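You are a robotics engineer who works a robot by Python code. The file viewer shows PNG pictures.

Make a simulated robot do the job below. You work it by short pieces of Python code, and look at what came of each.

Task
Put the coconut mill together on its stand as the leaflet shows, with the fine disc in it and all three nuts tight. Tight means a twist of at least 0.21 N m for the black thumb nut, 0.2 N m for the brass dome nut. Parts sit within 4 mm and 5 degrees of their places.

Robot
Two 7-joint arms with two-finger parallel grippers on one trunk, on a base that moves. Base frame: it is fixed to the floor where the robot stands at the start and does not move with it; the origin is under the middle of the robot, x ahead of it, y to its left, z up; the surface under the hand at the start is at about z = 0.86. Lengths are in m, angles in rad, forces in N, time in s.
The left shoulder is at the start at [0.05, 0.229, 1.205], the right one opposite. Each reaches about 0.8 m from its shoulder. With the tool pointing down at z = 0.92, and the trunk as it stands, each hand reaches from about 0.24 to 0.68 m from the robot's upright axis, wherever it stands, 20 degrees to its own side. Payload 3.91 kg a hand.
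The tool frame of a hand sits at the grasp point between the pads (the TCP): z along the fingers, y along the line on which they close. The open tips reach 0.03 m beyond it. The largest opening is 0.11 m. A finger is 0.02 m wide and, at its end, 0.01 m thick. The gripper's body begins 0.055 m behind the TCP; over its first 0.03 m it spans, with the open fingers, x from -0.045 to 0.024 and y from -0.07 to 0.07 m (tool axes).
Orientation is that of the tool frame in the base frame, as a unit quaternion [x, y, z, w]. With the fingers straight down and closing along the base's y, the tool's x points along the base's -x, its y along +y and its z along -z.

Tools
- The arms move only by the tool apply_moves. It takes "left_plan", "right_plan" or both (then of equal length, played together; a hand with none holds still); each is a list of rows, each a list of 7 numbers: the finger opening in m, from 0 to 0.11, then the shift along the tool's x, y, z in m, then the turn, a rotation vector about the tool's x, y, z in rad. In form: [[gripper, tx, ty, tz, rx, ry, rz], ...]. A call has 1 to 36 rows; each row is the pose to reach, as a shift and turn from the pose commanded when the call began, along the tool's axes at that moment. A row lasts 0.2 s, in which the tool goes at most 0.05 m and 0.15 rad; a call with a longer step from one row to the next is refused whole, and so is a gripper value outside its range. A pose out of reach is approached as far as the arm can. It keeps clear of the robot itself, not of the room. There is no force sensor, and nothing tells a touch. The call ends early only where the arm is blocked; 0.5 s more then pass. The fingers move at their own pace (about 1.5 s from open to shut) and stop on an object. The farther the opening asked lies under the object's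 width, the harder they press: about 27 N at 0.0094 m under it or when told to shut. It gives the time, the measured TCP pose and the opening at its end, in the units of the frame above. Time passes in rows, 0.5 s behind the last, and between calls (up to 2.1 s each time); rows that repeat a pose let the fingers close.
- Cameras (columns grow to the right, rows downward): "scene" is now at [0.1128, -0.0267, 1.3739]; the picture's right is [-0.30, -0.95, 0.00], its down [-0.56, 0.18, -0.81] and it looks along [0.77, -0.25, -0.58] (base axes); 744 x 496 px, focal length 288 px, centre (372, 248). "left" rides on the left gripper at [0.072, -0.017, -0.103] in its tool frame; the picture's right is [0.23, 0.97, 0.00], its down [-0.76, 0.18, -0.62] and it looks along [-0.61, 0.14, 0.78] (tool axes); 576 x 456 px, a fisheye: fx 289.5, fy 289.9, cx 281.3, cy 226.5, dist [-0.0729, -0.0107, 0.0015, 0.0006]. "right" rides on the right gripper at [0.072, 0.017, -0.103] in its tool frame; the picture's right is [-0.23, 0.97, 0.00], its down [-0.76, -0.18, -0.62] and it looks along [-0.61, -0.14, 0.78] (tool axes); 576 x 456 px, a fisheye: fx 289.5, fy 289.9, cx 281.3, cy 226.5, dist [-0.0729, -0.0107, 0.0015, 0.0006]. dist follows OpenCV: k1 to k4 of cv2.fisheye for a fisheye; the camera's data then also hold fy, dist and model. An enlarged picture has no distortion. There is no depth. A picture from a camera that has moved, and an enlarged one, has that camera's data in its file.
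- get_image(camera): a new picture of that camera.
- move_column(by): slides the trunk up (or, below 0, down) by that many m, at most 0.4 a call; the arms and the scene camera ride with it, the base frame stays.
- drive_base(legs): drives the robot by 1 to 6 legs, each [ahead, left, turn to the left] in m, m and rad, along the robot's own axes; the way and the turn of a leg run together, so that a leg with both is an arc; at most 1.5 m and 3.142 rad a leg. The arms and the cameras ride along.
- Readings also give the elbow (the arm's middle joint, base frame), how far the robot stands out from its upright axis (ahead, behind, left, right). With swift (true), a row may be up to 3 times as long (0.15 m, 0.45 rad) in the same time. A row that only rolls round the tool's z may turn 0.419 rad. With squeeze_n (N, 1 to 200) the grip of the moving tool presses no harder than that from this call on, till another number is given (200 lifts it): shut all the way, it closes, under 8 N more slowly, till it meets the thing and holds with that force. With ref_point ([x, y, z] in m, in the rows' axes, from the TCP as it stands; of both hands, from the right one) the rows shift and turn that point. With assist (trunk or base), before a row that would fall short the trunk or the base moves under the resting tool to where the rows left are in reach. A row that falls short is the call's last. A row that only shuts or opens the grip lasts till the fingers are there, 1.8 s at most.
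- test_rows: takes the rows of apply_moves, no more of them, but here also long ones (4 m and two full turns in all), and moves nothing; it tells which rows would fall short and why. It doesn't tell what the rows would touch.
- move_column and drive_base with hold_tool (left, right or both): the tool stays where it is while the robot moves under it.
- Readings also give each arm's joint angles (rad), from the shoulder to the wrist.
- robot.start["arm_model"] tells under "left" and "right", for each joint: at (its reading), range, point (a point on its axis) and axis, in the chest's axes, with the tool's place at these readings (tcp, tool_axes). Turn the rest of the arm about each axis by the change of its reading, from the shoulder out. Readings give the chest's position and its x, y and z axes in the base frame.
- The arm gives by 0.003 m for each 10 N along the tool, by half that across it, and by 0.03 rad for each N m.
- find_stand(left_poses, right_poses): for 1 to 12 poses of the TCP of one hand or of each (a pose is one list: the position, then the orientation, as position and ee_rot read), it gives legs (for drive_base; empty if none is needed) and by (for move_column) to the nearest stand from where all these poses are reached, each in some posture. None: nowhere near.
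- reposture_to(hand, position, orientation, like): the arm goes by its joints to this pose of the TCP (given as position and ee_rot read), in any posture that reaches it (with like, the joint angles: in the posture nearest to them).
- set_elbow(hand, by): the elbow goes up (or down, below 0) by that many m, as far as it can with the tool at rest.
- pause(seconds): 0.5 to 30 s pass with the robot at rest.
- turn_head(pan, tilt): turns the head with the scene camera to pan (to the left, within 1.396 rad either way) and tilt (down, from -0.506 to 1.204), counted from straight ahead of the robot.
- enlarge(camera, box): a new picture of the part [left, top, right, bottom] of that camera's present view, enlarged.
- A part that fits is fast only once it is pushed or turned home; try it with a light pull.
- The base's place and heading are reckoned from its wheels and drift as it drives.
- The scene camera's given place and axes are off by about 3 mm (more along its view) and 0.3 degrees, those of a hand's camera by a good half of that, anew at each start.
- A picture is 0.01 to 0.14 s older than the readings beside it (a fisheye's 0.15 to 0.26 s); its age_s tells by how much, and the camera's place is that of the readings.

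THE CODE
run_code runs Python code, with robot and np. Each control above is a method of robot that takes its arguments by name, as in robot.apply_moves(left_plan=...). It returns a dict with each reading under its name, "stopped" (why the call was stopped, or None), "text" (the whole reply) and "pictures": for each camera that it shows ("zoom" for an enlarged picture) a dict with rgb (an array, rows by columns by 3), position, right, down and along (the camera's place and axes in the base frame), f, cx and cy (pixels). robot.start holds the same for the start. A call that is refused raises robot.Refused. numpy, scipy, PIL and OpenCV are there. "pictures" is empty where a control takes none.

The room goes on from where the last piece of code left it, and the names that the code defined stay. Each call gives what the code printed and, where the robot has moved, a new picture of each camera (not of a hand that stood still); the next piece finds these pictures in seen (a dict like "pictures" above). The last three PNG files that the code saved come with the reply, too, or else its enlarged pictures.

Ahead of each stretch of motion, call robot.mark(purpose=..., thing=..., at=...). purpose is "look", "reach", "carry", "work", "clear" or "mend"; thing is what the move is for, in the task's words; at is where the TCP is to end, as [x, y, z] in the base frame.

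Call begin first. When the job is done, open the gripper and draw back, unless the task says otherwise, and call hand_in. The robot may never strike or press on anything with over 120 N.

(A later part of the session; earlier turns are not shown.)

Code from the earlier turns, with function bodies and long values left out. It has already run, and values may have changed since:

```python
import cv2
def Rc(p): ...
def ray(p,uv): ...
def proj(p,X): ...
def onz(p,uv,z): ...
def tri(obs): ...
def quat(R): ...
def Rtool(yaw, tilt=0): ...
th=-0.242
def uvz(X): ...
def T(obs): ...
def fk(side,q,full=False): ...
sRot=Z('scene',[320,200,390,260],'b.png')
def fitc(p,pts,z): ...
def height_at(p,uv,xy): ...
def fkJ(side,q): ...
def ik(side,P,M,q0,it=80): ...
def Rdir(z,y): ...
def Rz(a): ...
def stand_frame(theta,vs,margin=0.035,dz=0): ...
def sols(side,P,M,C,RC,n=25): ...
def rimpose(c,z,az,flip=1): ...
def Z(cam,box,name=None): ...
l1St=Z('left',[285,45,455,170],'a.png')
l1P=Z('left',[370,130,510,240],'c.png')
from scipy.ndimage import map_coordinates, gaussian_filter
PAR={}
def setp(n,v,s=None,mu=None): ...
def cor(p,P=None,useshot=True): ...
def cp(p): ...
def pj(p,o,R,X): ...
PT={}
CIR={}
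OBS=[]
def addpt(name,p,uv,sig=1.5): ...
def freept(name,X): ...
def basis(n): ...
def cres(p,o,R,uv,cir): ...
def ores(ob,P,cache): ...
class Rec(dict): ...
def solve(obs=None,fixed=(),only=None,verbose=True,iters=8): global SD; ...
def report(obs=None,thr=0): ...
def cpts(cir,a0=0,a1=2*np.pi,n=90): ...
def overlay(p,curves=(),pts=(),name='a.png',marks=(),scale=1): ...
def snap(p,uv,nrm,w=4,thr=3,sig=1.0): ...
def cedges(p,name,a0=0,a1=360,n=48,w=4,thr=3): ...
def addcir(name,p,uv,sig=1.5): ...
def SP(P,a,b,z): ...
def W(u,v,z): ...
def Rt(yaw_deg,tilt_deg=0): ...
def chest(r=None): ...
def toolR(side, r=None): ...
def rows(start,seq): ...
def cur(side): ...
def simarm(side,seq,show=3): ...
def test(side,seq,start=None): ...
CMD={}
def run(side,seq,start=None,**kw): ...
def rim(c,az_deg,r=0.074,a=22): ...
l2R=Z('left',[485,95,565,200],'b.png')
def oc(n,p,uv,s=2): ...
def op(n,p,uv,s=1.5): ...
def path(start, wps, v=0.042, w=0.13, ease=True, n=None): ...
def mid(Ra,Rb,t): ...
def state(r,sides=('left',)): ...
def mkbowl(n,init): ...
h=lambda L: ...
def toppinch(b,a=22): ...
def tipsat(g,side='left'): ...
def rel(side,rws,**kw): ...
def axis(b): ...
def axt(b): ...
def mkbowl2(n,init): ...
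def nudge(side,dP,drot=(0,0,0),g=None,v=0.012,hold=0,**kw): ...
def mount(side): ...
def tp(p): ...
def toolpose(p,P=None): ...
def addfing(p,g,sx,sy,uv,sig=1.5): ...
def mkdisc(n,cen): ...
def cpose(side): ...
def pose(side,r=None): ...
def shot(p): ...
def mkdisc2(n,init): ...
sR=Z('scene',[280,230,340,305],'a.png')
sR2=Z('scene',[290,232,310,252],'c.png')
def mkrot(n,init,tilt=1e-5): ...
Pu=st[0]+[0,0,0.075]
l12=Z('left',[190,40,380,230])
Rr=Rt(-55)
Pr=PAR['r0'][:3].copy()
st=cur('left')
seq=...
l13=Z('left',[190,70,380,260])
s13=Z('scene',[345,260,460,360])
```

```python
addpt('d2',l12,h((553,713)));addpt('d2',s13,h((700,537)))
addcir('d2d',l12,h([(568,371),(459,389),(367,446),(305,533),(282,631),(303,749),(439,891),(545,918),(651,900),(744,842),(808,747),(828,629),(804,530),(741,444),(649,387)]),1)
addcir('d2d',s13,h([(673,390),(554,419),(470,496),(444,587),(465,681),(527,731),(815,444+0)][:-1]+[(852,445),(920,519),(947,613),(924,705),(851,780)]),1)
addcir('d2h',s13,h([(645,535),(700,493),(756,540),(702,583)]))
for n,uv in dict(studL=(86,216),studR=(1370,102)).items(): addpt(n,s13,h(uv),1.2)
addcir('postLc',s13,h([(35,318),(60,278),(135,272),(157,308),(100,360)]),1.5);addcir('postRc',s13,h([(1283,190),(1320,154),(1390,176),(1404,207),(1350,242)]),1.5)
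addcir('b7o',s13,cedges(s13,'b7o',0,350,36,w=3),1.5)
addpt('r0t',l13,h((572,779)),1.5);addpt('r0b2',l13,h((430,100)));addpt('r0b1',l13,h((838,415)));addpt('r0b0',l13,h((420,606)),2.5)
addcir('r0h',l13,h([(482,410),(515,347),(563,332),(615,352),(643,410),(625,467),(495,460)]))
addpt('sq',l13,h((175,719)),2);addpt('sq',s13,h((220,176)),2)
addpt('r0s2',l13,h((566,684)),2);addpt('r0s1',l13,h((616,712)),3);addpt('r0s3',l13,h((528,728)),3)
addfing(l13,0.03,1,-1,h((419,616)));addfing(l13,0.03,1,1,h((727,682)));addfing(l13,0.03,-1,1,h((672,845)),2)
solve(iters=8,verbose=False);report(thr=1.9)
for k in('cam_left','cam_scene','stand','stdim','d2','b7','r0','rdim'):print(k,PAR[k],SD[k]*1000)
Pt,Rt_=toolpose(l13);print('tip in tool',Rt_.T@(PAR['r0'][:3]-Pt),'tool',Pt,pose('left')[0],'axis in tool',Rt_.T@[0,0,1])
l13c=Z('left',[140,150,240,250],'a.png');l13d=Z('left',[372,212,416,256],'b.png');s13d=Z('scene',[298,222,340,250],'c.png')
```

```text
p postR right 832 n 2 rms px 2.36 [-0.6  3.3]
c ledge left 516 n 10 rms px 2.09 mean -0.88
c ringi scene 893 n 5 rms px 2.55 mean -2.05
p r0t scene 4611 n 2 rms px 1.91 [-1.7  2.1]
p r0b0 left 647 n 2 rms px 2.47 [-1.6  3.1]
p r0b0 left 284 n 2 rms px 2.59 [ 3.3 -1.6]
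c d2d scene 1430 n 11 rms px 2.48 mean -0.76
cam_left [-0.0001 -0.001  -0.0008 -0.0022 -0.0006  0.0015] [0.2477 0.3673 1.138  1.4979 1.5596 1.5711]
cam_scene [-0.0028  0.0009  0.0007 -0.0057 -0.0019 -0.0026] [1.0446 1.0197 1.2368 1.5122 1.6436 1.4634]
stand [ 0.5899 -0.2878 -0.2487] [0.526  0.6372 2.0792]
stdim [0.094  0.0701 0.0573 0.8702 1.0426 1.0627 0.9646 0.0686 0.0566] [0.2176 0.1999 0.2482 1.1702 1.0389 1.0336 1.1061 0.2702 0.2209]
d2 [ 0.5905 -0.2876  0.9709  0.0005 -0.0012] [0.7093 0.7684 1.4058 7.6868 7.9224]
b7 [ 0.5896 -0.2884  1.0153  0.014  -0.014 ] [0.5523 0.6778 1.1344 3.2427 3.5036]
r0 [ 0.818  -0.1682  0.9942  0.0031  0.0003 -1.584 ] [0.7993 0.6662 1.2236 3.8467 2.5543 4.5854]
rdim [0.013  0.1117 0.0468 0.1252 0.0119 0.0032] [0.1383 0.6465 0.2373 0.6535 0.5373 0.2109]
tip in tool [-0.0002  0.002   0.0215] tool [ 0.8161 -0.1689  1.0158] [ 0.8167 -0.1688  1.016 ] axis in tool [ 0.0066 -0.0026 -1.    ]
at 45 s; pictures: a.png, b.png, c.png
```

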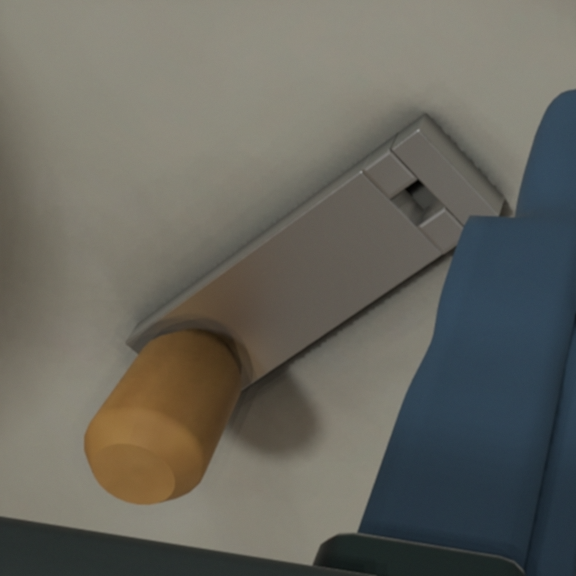

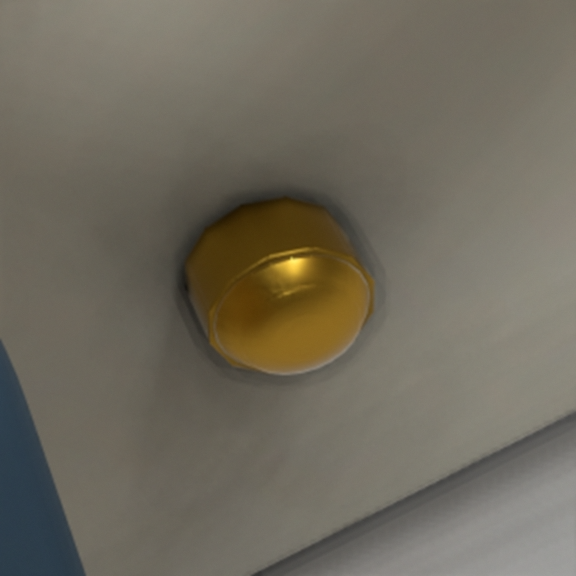

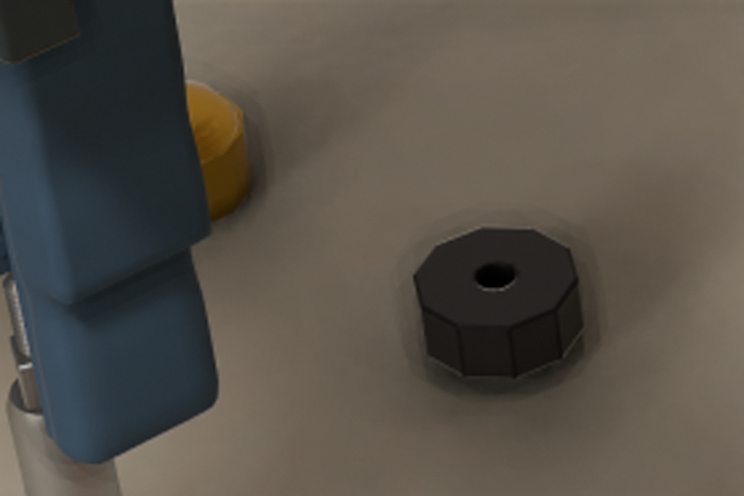

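```python
Pt,Rt_=toolpose(l13);Pr=PAR['r0'][:3].copy();Pr[2]=0.970
seq=path((Pt,Rt_,0.03),[(Pr+[0,0,0.02],Rr,0.03),(Pr,Rr,0.022)],v=0.015)
run('left',seq+seq[-1:]*2,start=(Pt,Rt_,0.03))
l14=Z('left',[190,80,380,270]);overlay(l14,['r0h'],['r0t','r0b0','r0b1','r0b2'],'b.png',scale=2)
P,R=pose('left');print(R.T@(PAR['r0'][:3]-P))
```

```text
t 46.9 stopped None chest [0.2462, -0.0946, 1.2059]
left uvz [0.8348 0.0327 0.9715] grip 0.0222 q [1.632, 1.377, -1.782, 1.852, 1.539, -1.419, 0.201] elb [0.695 0.296 1.207]
   err mm(uvz) [ 0.3 -0.   1.5] rot mrad(uvz) [-4.1 -3.5  0.9]
[ 0.0001 -0.0002 -0.0227]
at 47 s; pictures: scene, left, b.png
```

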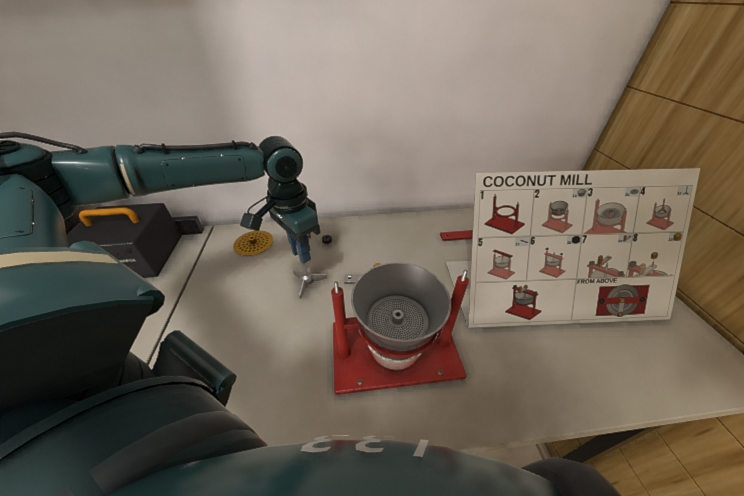

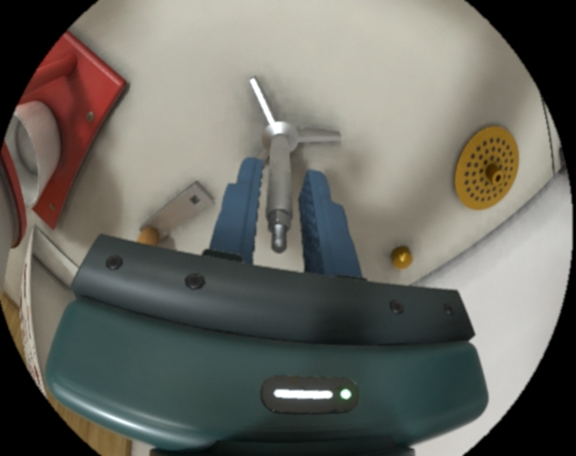

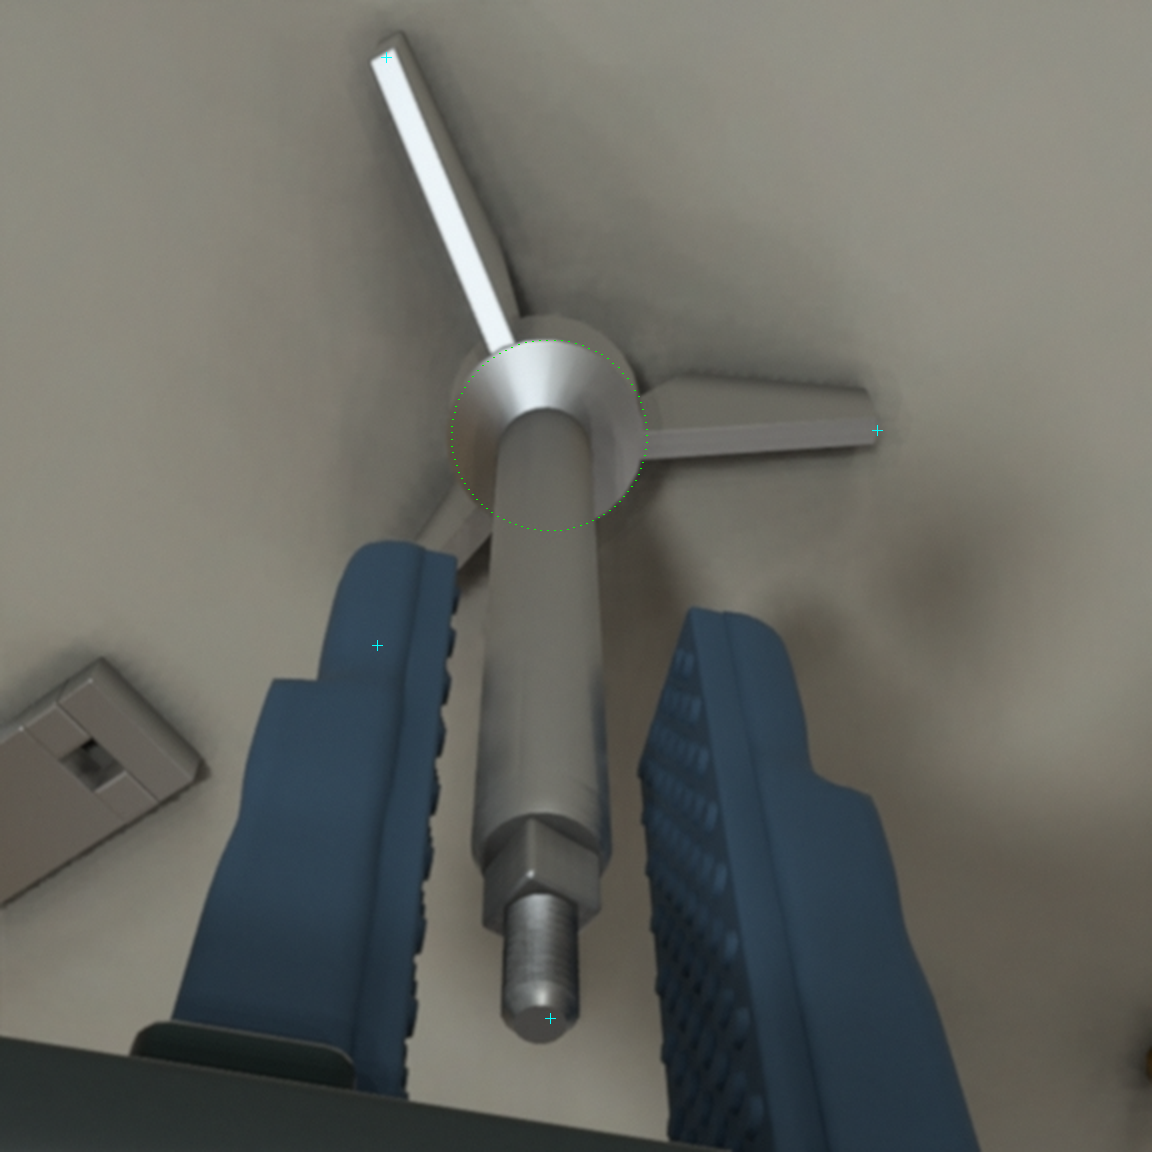

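```python
addpt('r0t',l14,h((540,1022)),1.5);addpt('r0b2',l14,h((383,55)));addpt('r0b1',l14,h((874,431)))
addcir('r0h',l14,h([(449,432),(485,360),(547,339),(610,361),(645,432),(620,498),(470,492)]))
addpt('r0s2',l14,h((530,877)),2);addpt('r0s1',l14,h((598,908)),3);addpt('r0s3',l14,h((484,922)),3);addpt('sq',l14,h((93,765)),2)
solve(iters=6,verbose=False);print(PAR['rdim'],PAR['r0'])
r=rel('left',[[0.014,0,-0.0005,0,0,0,0],[0.004,0,-0.0005,0,0,0,0],[0.004,0,-0.0005,0,0,0,0],[0.004,0,-0.0005,0,0,0,0]])
if 0.008<r['left_gripper_width']<0.013:
    g=0.004;st=cur('left');Rr2=Rz(np.radians(-13))@st[1];HUB=PAR['d2'][:3].copy();H0=HUB*[1,1,0]
    seq=path(st,[(st[0]+[0,0,0.05],st[1],g,0.025),(W(0.80,-0.04,1.11),mid(st[1],Rr2,0.5),g),(W(0.72,-0.128,1.15),Rr2,g),(H0+W(0.008,0,1.143),Rr2,g,0.03),(H0+[0,0,1.115],Rr2,g,0.02),(H0+[0,0,1.092],Rr2,g,0.015)],v=0.036)
    robot.mark(purpose='carry',thing='rotor',at=(H0+[0,0,1.07]).tolist())
    run('left',seq+seq[-1:]*3)
    l15=Z('left',[200,60,370,260]);s15=Z('scene',[350,255,455,355]);r15=Z('right',[490,50,550,120])
    P,R=pose('left');Fr1=mkrot('r1',[*(P+[0,0,0.0227]),0,0,PAR['r0'][5]-np.radians(13)],0.03)
    RP=['r1t','r1b0','r1b1','r1b2','r1pin','d2']
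    overlay(l15,['r1h','d2d'],RP,'a.png',scale=2);overlay(s15,['r1h','d2d','d2b'],RP,'b.png',scale=2);overlay(r15,['r1h','d2b'],RP,'c.png',scale=2)
```

```text
[0.013  0.112  0.0468 0.1255 0.012  0.0032] [ 0.8176 -0.1682  0.9946  0.0006 -0.0001 -1.5842]
t 48.3 stopped None chest [0.246, -0.0945, 1.2059]
left uvz [0.8349 0.0326 0.9715] grip 0.0114 q [1.632, 1.377, -1.782, 1.85, 1.539, -1.419, 0.199] elb [0.695 0.296 1.207]
   err mm(uvz) [0.9 0.2 1.5] rot mrad(uvz) [-4.7 -3.8  0.8]
t 52.2 stopped None chest [0.2474, -0.0938, 1.2025]
left uvz [ 0.6451 -0.1398  1.0893] grip 0.0114 q [1.904, 0.813, -1.676, 2.129, 1.838, -1.567, 0.801] elb [0.748 0.142 1.274]
   err mm(uvz) [ 2.8 -2.  -2.7] rot mrad(uvz) [5.1 2.3 1.6]
at 52 s; pictures: scene, left, a.png, b.png, c.png
```

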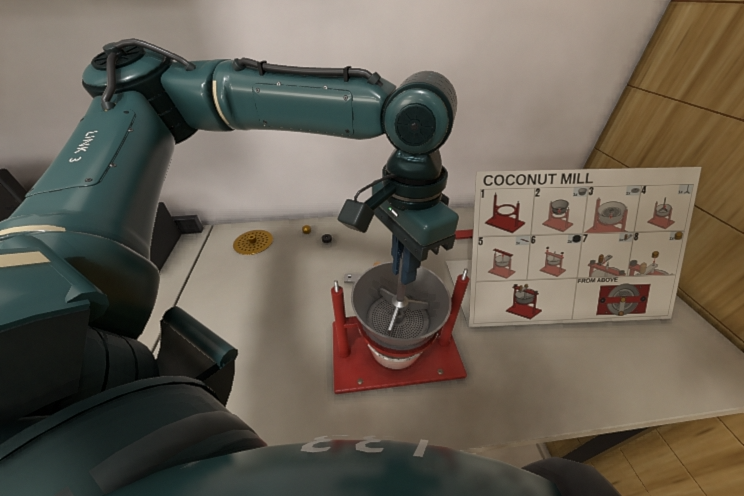

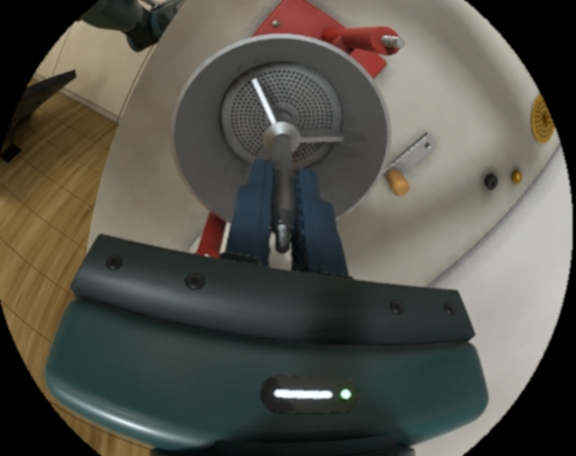

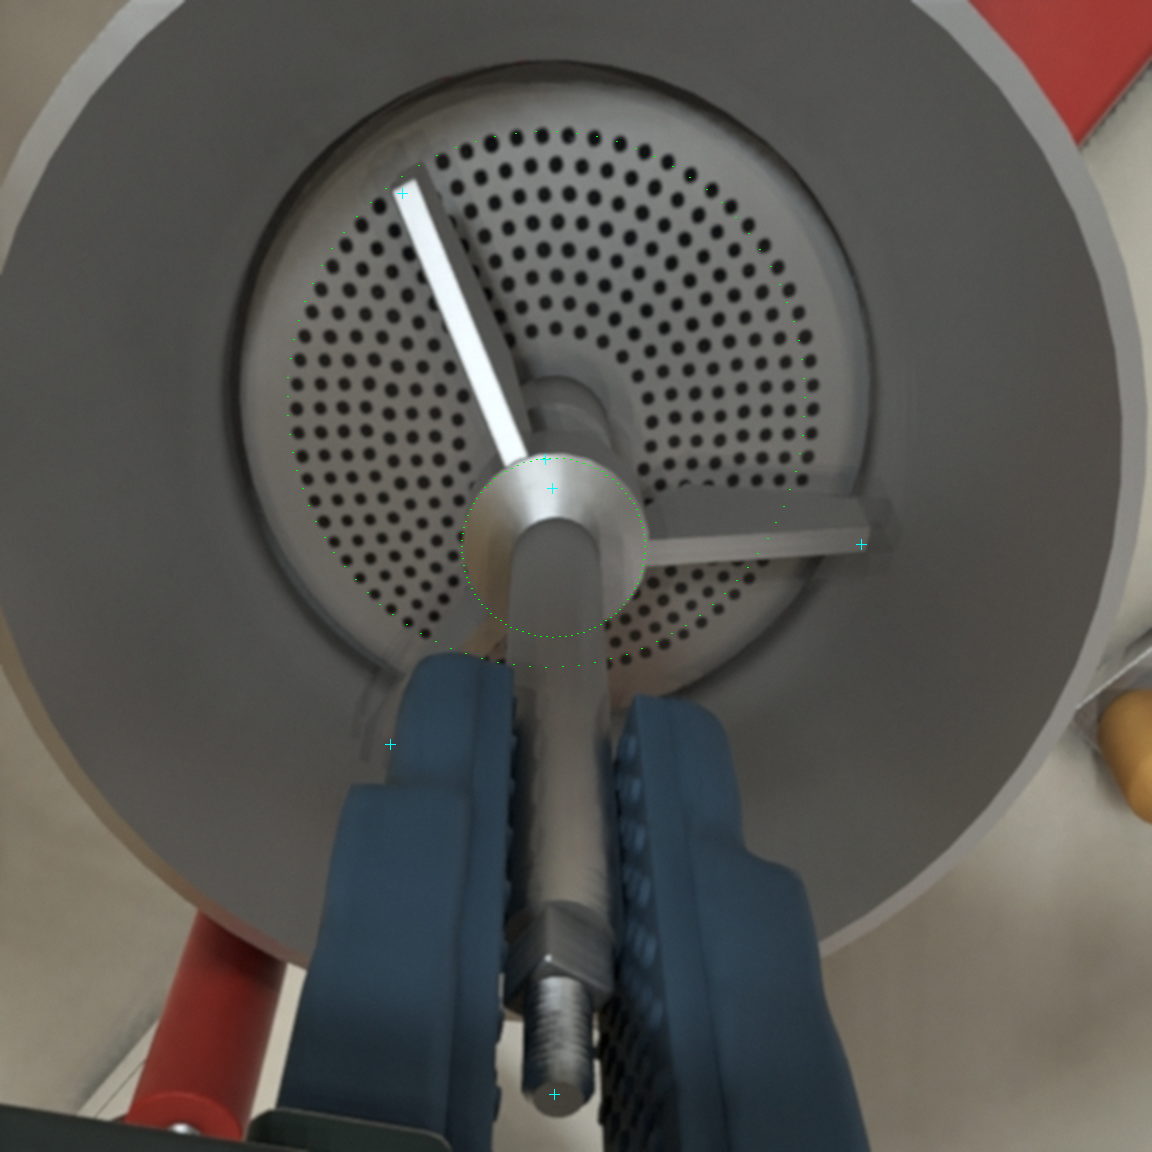

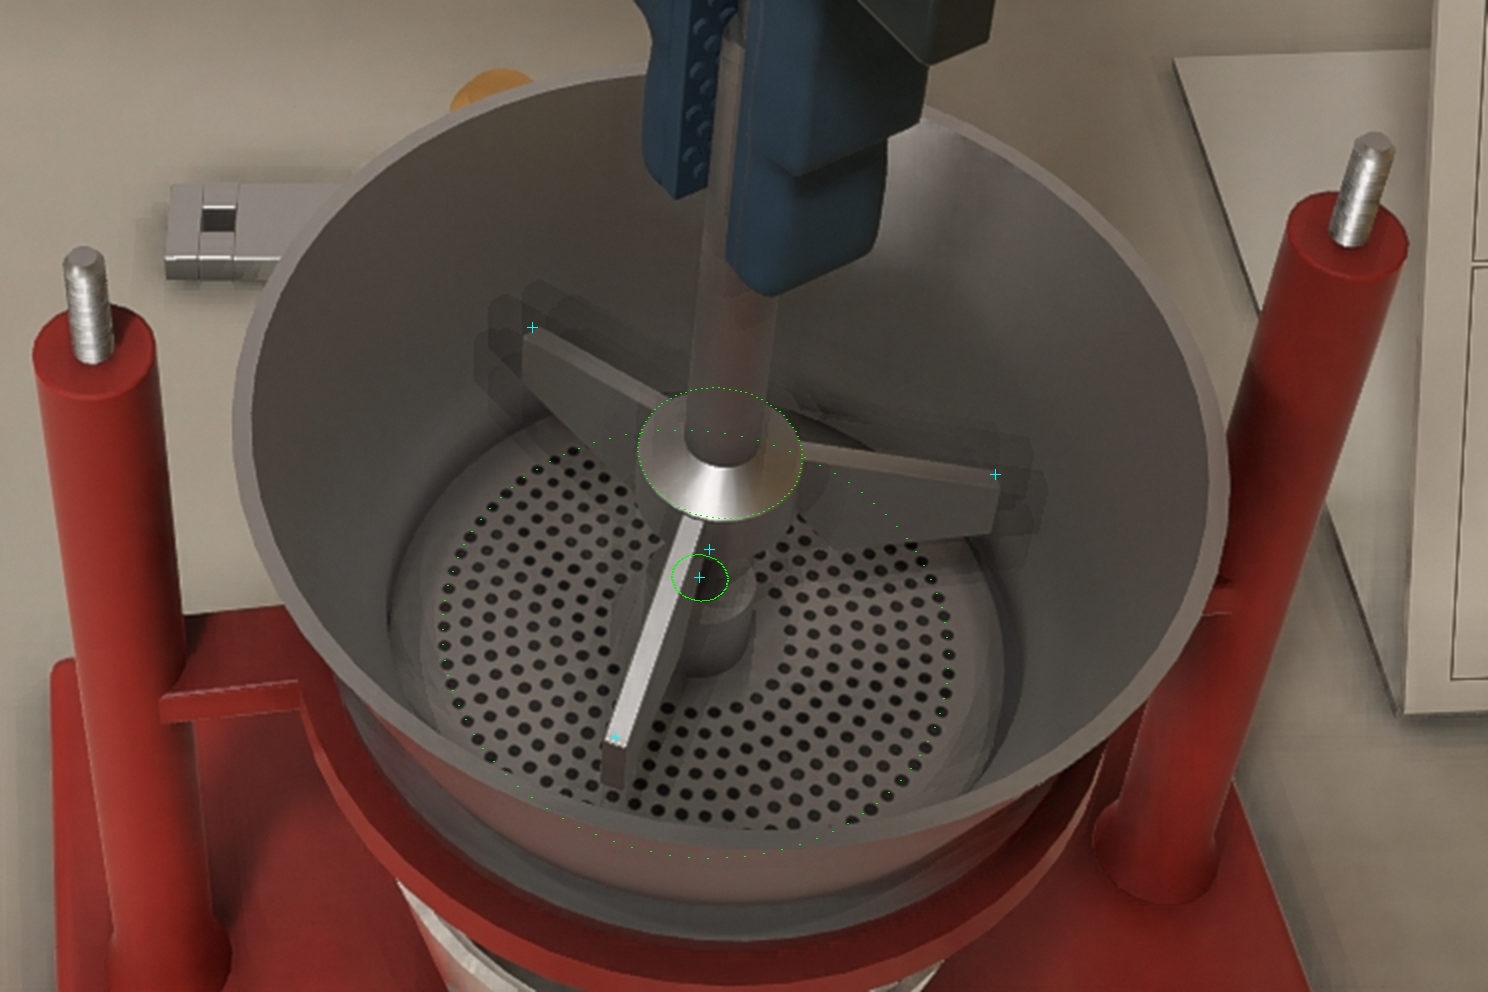

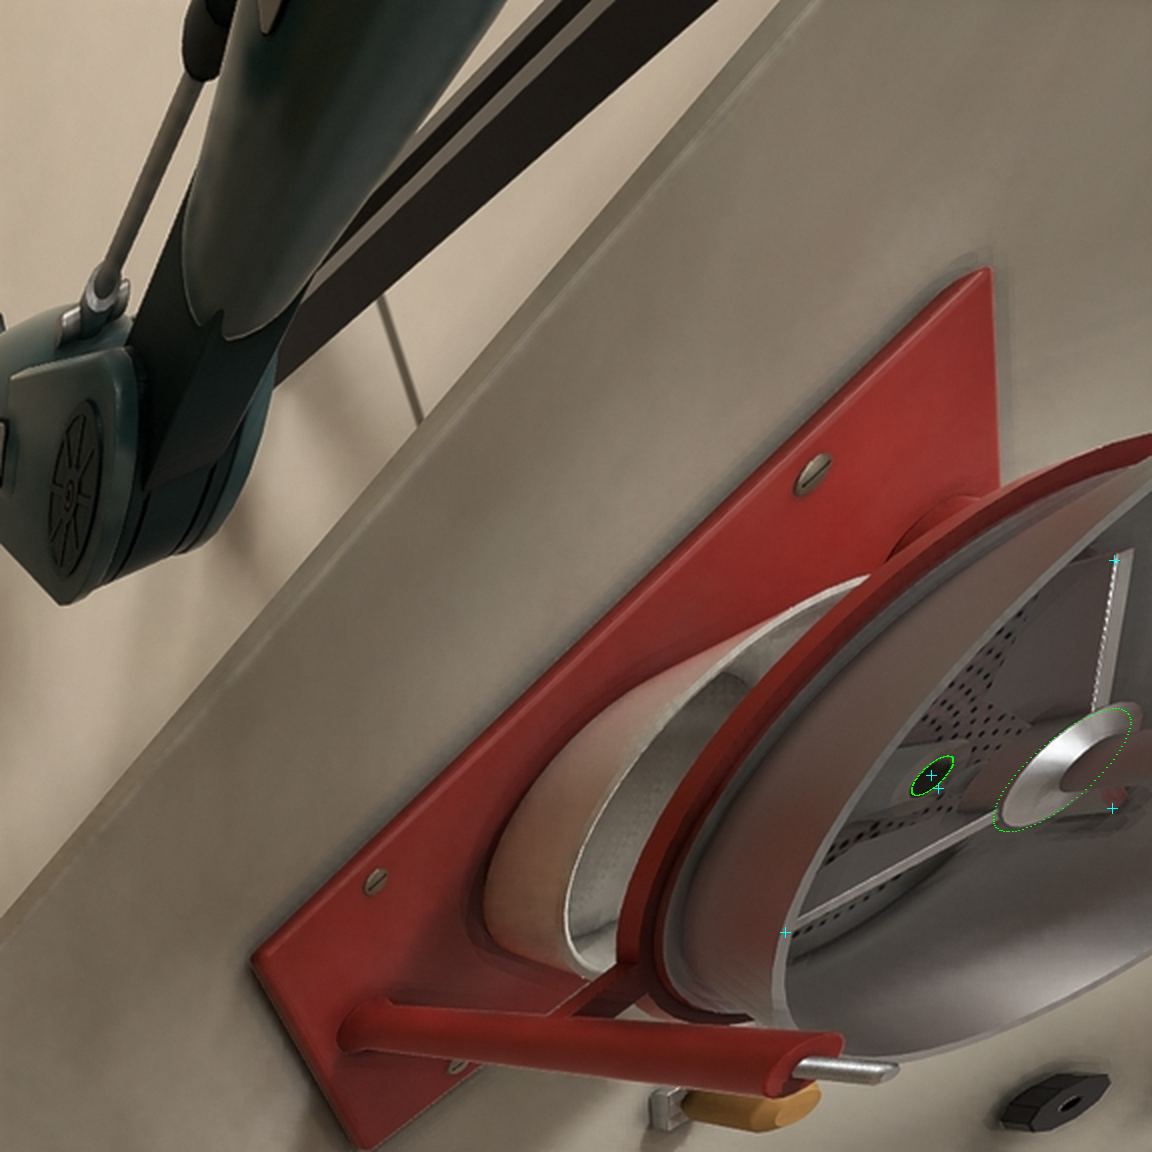

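```python
addcir('d2d',l15,h([(568,135),(466,152),(379,206),(321,288),(297,383),(316,500),(359,578),(425,634),(626,659),(702,621),(764,562),(802,480),(813,385),(789,289),(731,206),(645,152)]),1)
addpt('r1t',l15,h((557,1098)),1.5);addpt('r1b2',l15,h((404,185)));addpt('r1b1',l15,h((866,538)))
addcir('r1h',l15,h([(462,545),(495,473),(556,453),(618,477),(649,545),(625,606),(485,603)]))
addpt('r1s2',l15,h((548,958)),2)
addcir('r1h',s15,h([(638,452),(655,493),(725,521),(780,502),(803,458),(785,414),(665,402)]))
addpt('r1b0',s15,h((998,480)));addpt('r1b1',s15,h((530,333)));addpt('r1b2',s15,h((615,743)))
addcir('d2d',s15,h([(573,451),(506,493),(460,544),(443,608),(453,688),(508,754),(852,820),(914,765),(946,691),(944,616),(923,562)]),1)
for n,uv in dict(studL=(84,256),studR=(1374,140)).items(): addpt(n,s15,h(uv),1.2)
addpt('scFL',r15,h((813,473)),1.2);addpt('scFR',r15,h((375,881)),1.2);addpt('d2',r15,h((934,775)),1.2);addpt('nut1',r15,h((1071,1103)))
addcir('r1h',r15,h([(1003,815),(1020,778),(1070,728),(1125,703),(1020,828),(1060,812)]),2);addpt('r1b2',r15,h((1124,552)),2)
solve(iters=8,verbose=False);report([o for o in OBS if o[2] in (l15,) ] if False else [o for o in OBS if any(o[2] is q for q in(l15,s15,r15))])
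for k in('d2','r1','rdim'):print(k,PAR[k],SD[k]*1000)
pin=Fr1(PAR,0,0,0.130);print('pin-hub',uvz(pin-PAR['d2'][:3]),'blade az',np.degrees(PAR['r1'][5]-th))
r15b=Z('right',[505,88,530,113],'a.png');s15b=Z('scene',[385,295,415,325],'b.png')
```

```text
c d2d left 697 n 16 rms px 0.36 mean -0.01
p r1t left 697 n 2 rms px 0.14 [ 0.2 -0.1]
p r1b2 left 697 n 2 rms px 0.46 [-0.5  0.4]
p r1b1 left 697 n 2 rms px 0.46 [0.2 0.6]
c r1h left 697 n 7 rms px 0.46 mean 0.31
p r1s2 left 697 n 2 rms px 0.14 [-0.1  0.1]
c r1h scene 1430 n 7 rms px 0.72 mean 0.14
p r1b0 scene 1430 n 2 rms px 0.79 [-0.8 -0.8]
p r1b1 scene 1430 n 2 rms px 0.74 [ 0.8 -0.7]
p r1b2 scene 1430 n 2 rms px 0.14 [0.1 0.1]
c d2d scene 1430 n 11 rms px 2.26 mean -0.51
p studL scene 1430 n 2 rms px 0.25 [-0.3  0.1]
p studR scene 1430 n 2 rms px 0.20 [0.3 0. ]
p scFL right 356 n 2 rms px 0.41 [0.5 0.3]
p scFR right 356 n 2 rms px 0.54 [0.7 0.3]
p d2 right 356 n 2 rms px 0.71 [-0.5  0.9]
p nut1 right 356 n 2 rms px 0.20 [0.1 0.3]
c r1h right 356 n 6 rms px 0.82 mean -0.16
p r1b2 right 356 n 2 rms px 0.60 [ 0.6 -0.6]
d2 [ 0.5907 -0.2876  0.9712  0.0016 -0.003 ] [0.5172 0.6497 1.1072 6.1344 6.6099]
r1 [ 0.5916 -0.2896  1.1133  0.0015 -0.003  -1.8093] [0.6314 0.8614 1.1524 3.409  4.9449 4.9042]
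rdim [0.013  0.1117 0.0468 0.1257 0.012  0.0032] [0.0847 0.5034 0.1677 0.5262 0.3498 0.146 ]
pin-hub [ 0.0011 -0.0014  0.0121] blade az -89.80202850934666
at 52 s; pictures: a.png, b.png
```

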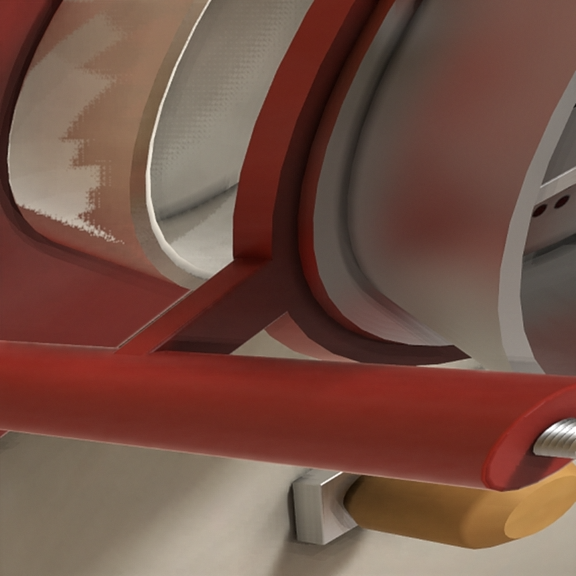

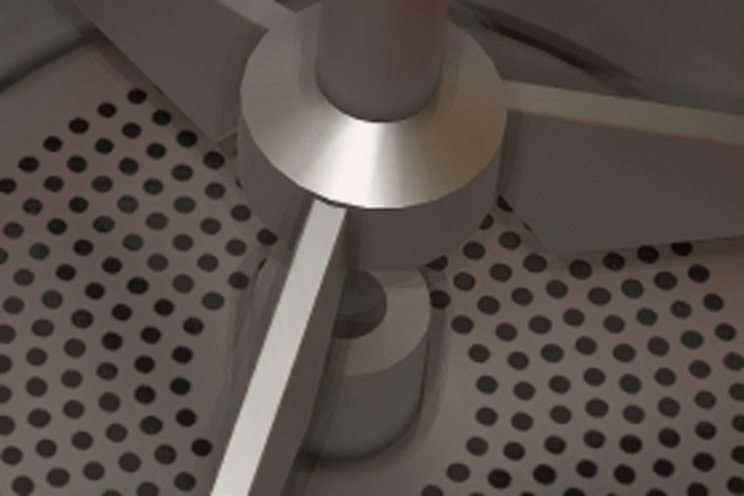

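```python
def refit(n,p,old,dP=None):
    pass
d=PAR['d2'][:3]-pin
P15=toolpose(l15)
nudge('left',[d[0],d[1],-0.007],v=0.004,hold=3)
l16=Z('left',[200,60,370,260]);s16=Z('scene',[350,255,455,355])
def blobs(p,name,n=60,rad=3.0,a0=0,a1=360):
    # dark holes of the disc's outer ring of dots
    g=cv2.cvtColor(p['rgb'],cv2.COLOR_RGB2GRAY).astype(np.float32);q=cp(p);c=CIR[name](PAR)
    sc=p['f']*0.001/np.linalg.norm(c[0]-q['position'])
    resp=gaussian_filter(g,sc*2.0)-gaussian_filter(g,sc*0.6);mx=cv2.dilate(resp,np.ones((int(2*sc)|1,int(2*sc)|1)))
    ys,xs=np.nonzero((resp==mx)&(resp>8));out=[]
    for x,y in zip(xs,ys):
        if not(2<x<g.shape[1]-3 and 2<y<g.shape[0]-3): continue
        f=lambda a,b,c_:0.5*(a-c_)/(a-2*b+c_-1e-9)
        out.append((x+f(*resp[y,x-1:x+2]),y+f(*resp[y-1:y+2,x])))
    out=np.array(out);o,R=cor(p)
    rr=np.array([np.linalg.norm(onz(q,u,c[0][2])-c[0]) for u in out])
    return out[np.abs(rr-c[1])<0.0017]
for p_ in(l16,s16):
    b_=blobs(p_,'d2d');addcir('d2d',p_,b_,1.2);print(len(b_))
P,R=pose('left');Fr2=mkrot('r2',PAR['r1']+np.r_[P-P15[0],0,0,0],0.03)
RP=['r2t','r2b0','r2b1','r2b2','d2']
overlay(l16,['r2h'],RP,'a.png',marks=OBS[-2][3],scale=2);overlay(s16,['r2h','d2b'],RP,'b.png',marks=OBS[-1][3],scale=2)
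```

```text
t 53.3 stopped None chest [0.2474, -0.0938, 1.2025]
left uvz [ 0.643  -0.1369  1.083 ] grip 0.0114 q [1.894, 0.819, -1.682, 2.142, 1.824, -1.559, 0.808] elb [0.748 0.144 1.275]
   err mm(uvz) [ 1.9 -0.6 -2. ] rot mrad(uvz) [3.6 2.5 2.4]
52
39
at 53 s; pictures: scene, left, a.png, b.png
```

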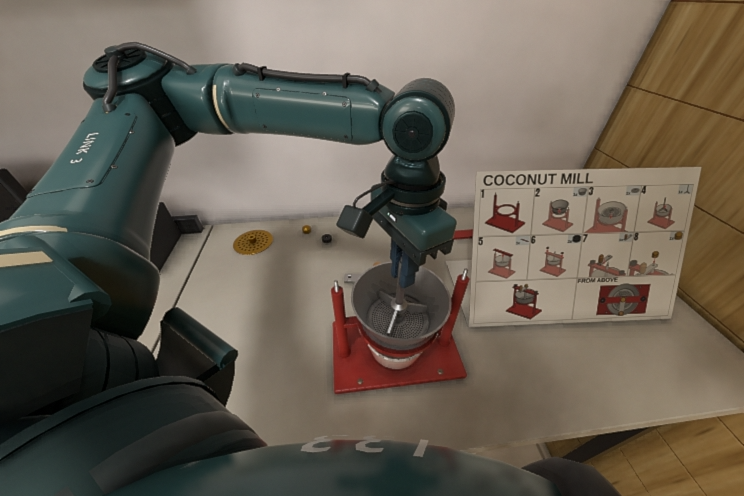

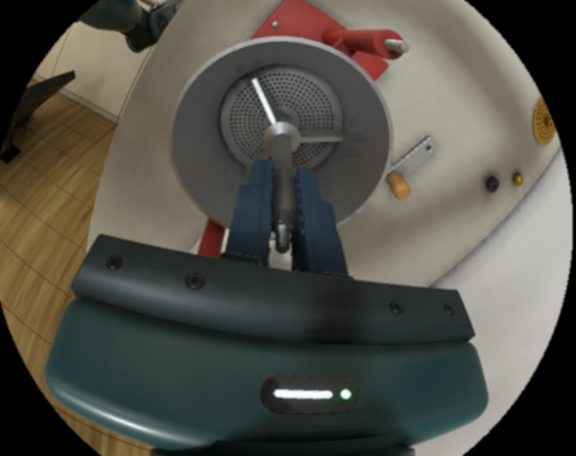

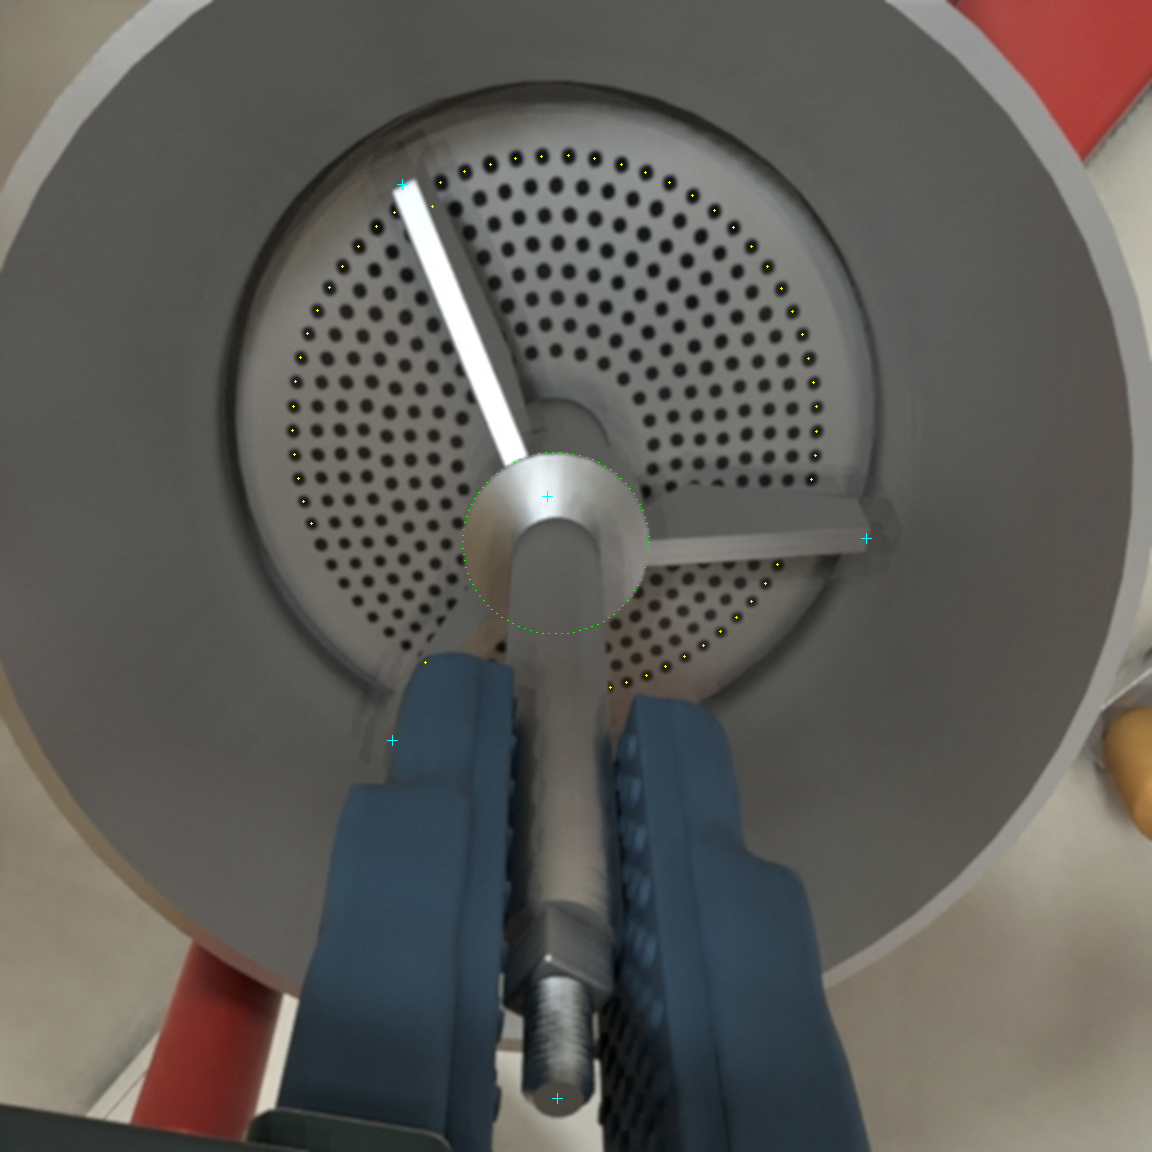

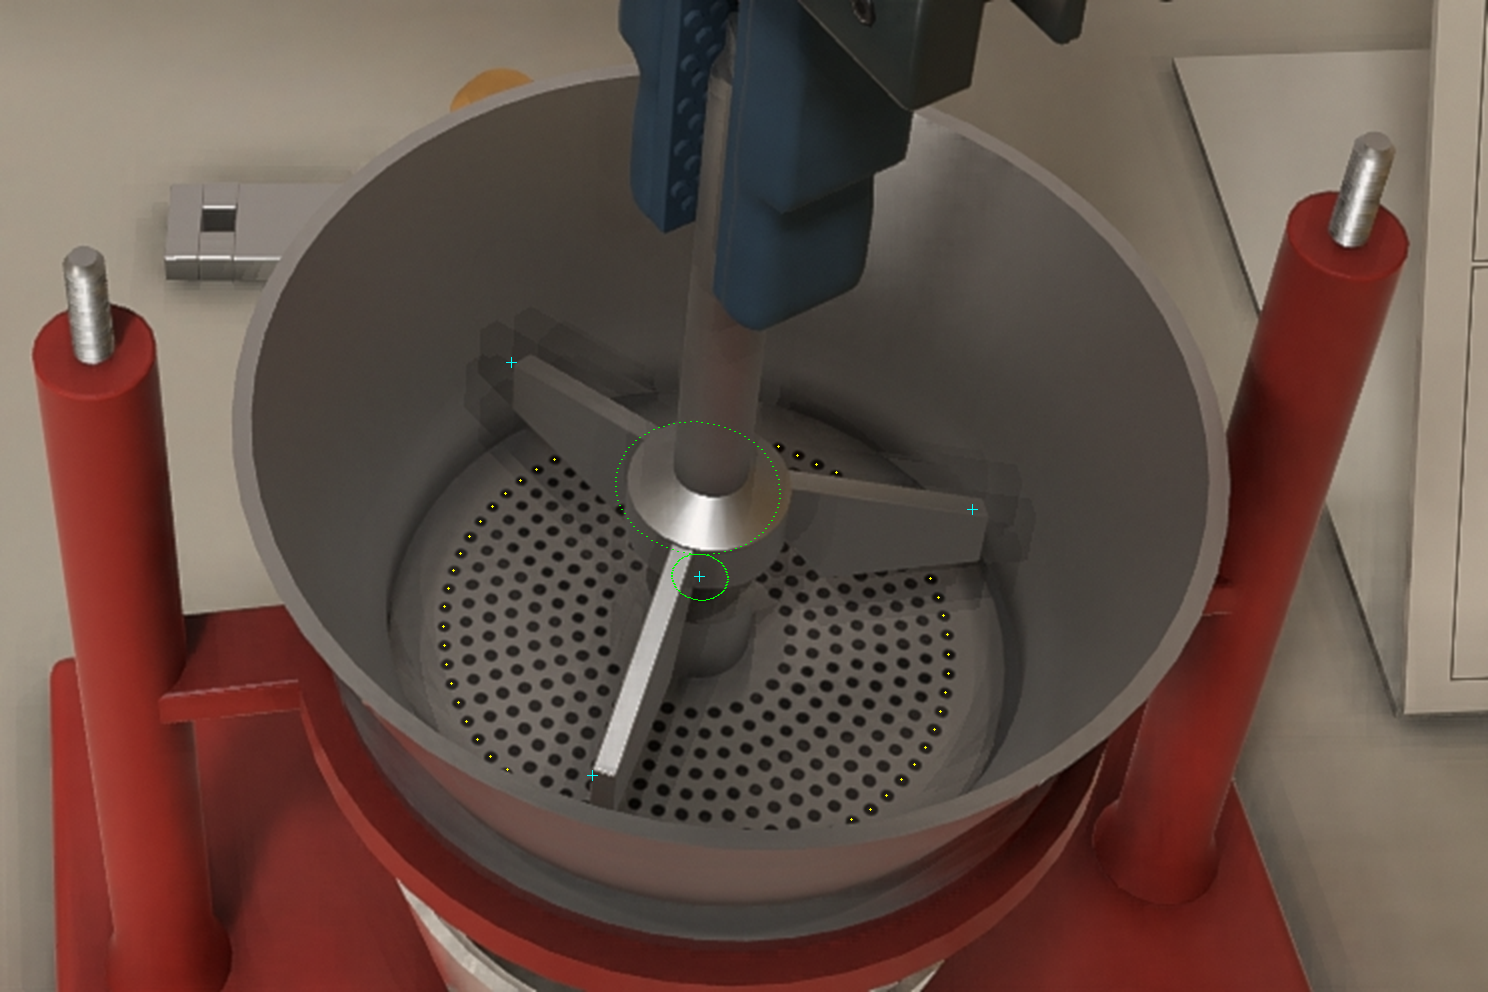

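```python
addpt('r2t',l16,h((557,1098)),1.5);addpt('r2b2',l16,h((404,185)));addpt('r2b1',l16,h((866,538)))
addcir('r2h',l16,h([(462,545),(495,473),(556,453),(618,477),(649,545),(625,606),(485,603)]));addpt('r2s2',l16,h((548,958)),2)
addcir('r2h',s16,h([(627,482),(644,523),(714,551),(768,532),(791,488),(773,444),(654,432)]))
addpt('r2b0',s16,h((985,508)));addpt('r2b1',s16,h((521,361)));addpt('r2b2',s16,h((604,773)))
for n,uv in dict(studL=(84,256),studR=(1374,140)).items(): addpt(n,s16,h(uv),1.2)
solve(iters=7,verbose=False);report([o for o in OBS if any(o[2] is q for q in(l16,s16))])
for k in('d2','r2'):print(k,PAR[k],SD[k]*1000)
pin=Fr2(PAR,0,0,0.130);print('pin-hub',uvz(pin-PAR['d2'][:3]),'moved',uvz(toolpose(l16)[0]-toolpose(l15)[0]),'shot',PAR[l16['_k']],PAR[l15['_k']])
```

```text
c d2d left 697 n 52 rms px 1.25 mean -0.14
c d2d scene 1430 n 39 rms px 0.37 mean -0.07
p r2t left 697 n 2 rms px 0.11 [0.2 0. ]
p r2b2 left 697 n 2 rms px 0.37 [-0.5 -0.2]
p r2b1 left 697 n 2 rms px 0.31 [0.2 0.4]
c r2h left 697 n 7 rms px 0.36 mean 0.16
p r2s2 left 697 n 2 rms px 0.14 [-0.2  0.1]
c r2h scene 1430 n 7 rms px 0.54 mean 0.05
p r2b0 scene 1430 n 2 rms px 0.55 [-0.6 -0.5]
p r2b1 scene 1430 n 2 rms px 0.57 [ 0.7 -0.5]
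p r2b2 scene 1430 n 2 rms px 0.03 [0. 0.]
p studL scene 1430 n 2 rms px 0.27 [-0.1  0.4]
p studR scene 1430 n 2 rms px 0.22 [0.2 0.2]
d2 [ 0.5908 -0.2874  0.9711  0.002  -0.0017] [0.48   0.6344 1.094  4.7169 4.6626]
r2 [ 0.591  -0.2872  1.1076  0.0012 -0.0007 -1.8098] [0.6276 0.9114 1.2149 3.4457 5.0729 5.0252]
pin-hub [-0.0001  0.0003  0.0065] moved [-0.0012  0.0019 -0.0057] shot [-0.0007  0.0009  0.0002 -0.0008 -0.0008 -0.0003] [-0.0008 -0.0003 -0.0002  0.0009 -0.0011 -0.0006]
at 53 s; pictures: none, as the robot has not moved
```

```python
nudge('left',[0,-0.0002,-0.0155],v=0.004,hold=2)
l17=Z('left',[200,60,370,260]);s17=Z('scene',[350,255,455,355])
Fr3=mkrot('r3',[*(PAR['d2'][:3]+[0,0,0.122]),0,0,PAR['r2'][5]],0.03)
RP=['r3t','r3b0','r3b1','r3b2']
overlay(l17,['r3h','d2d'],RP,'a.png',scale=2);overlay(s17,['r3h','d2d'],RP,'b.png',scale=2)
```

```text
t 55.0 stopped None chest [0.247, -0.0937, 1.2026]
left uvz [ 0.6404 -0.1387  1.0685] grip 0.0114 q [1.864, 0.824, -1.698, 2.157, 1.782, -1.532, 0.817] elb [0.75  0.144 1.264]
   err mm(uvz) [-0.7 -2.2 -1. ] rot mrad(uvz) [-0.5 -0.4  3.4]
at 55 s; pictures: scene, left, a.png, b.png
```

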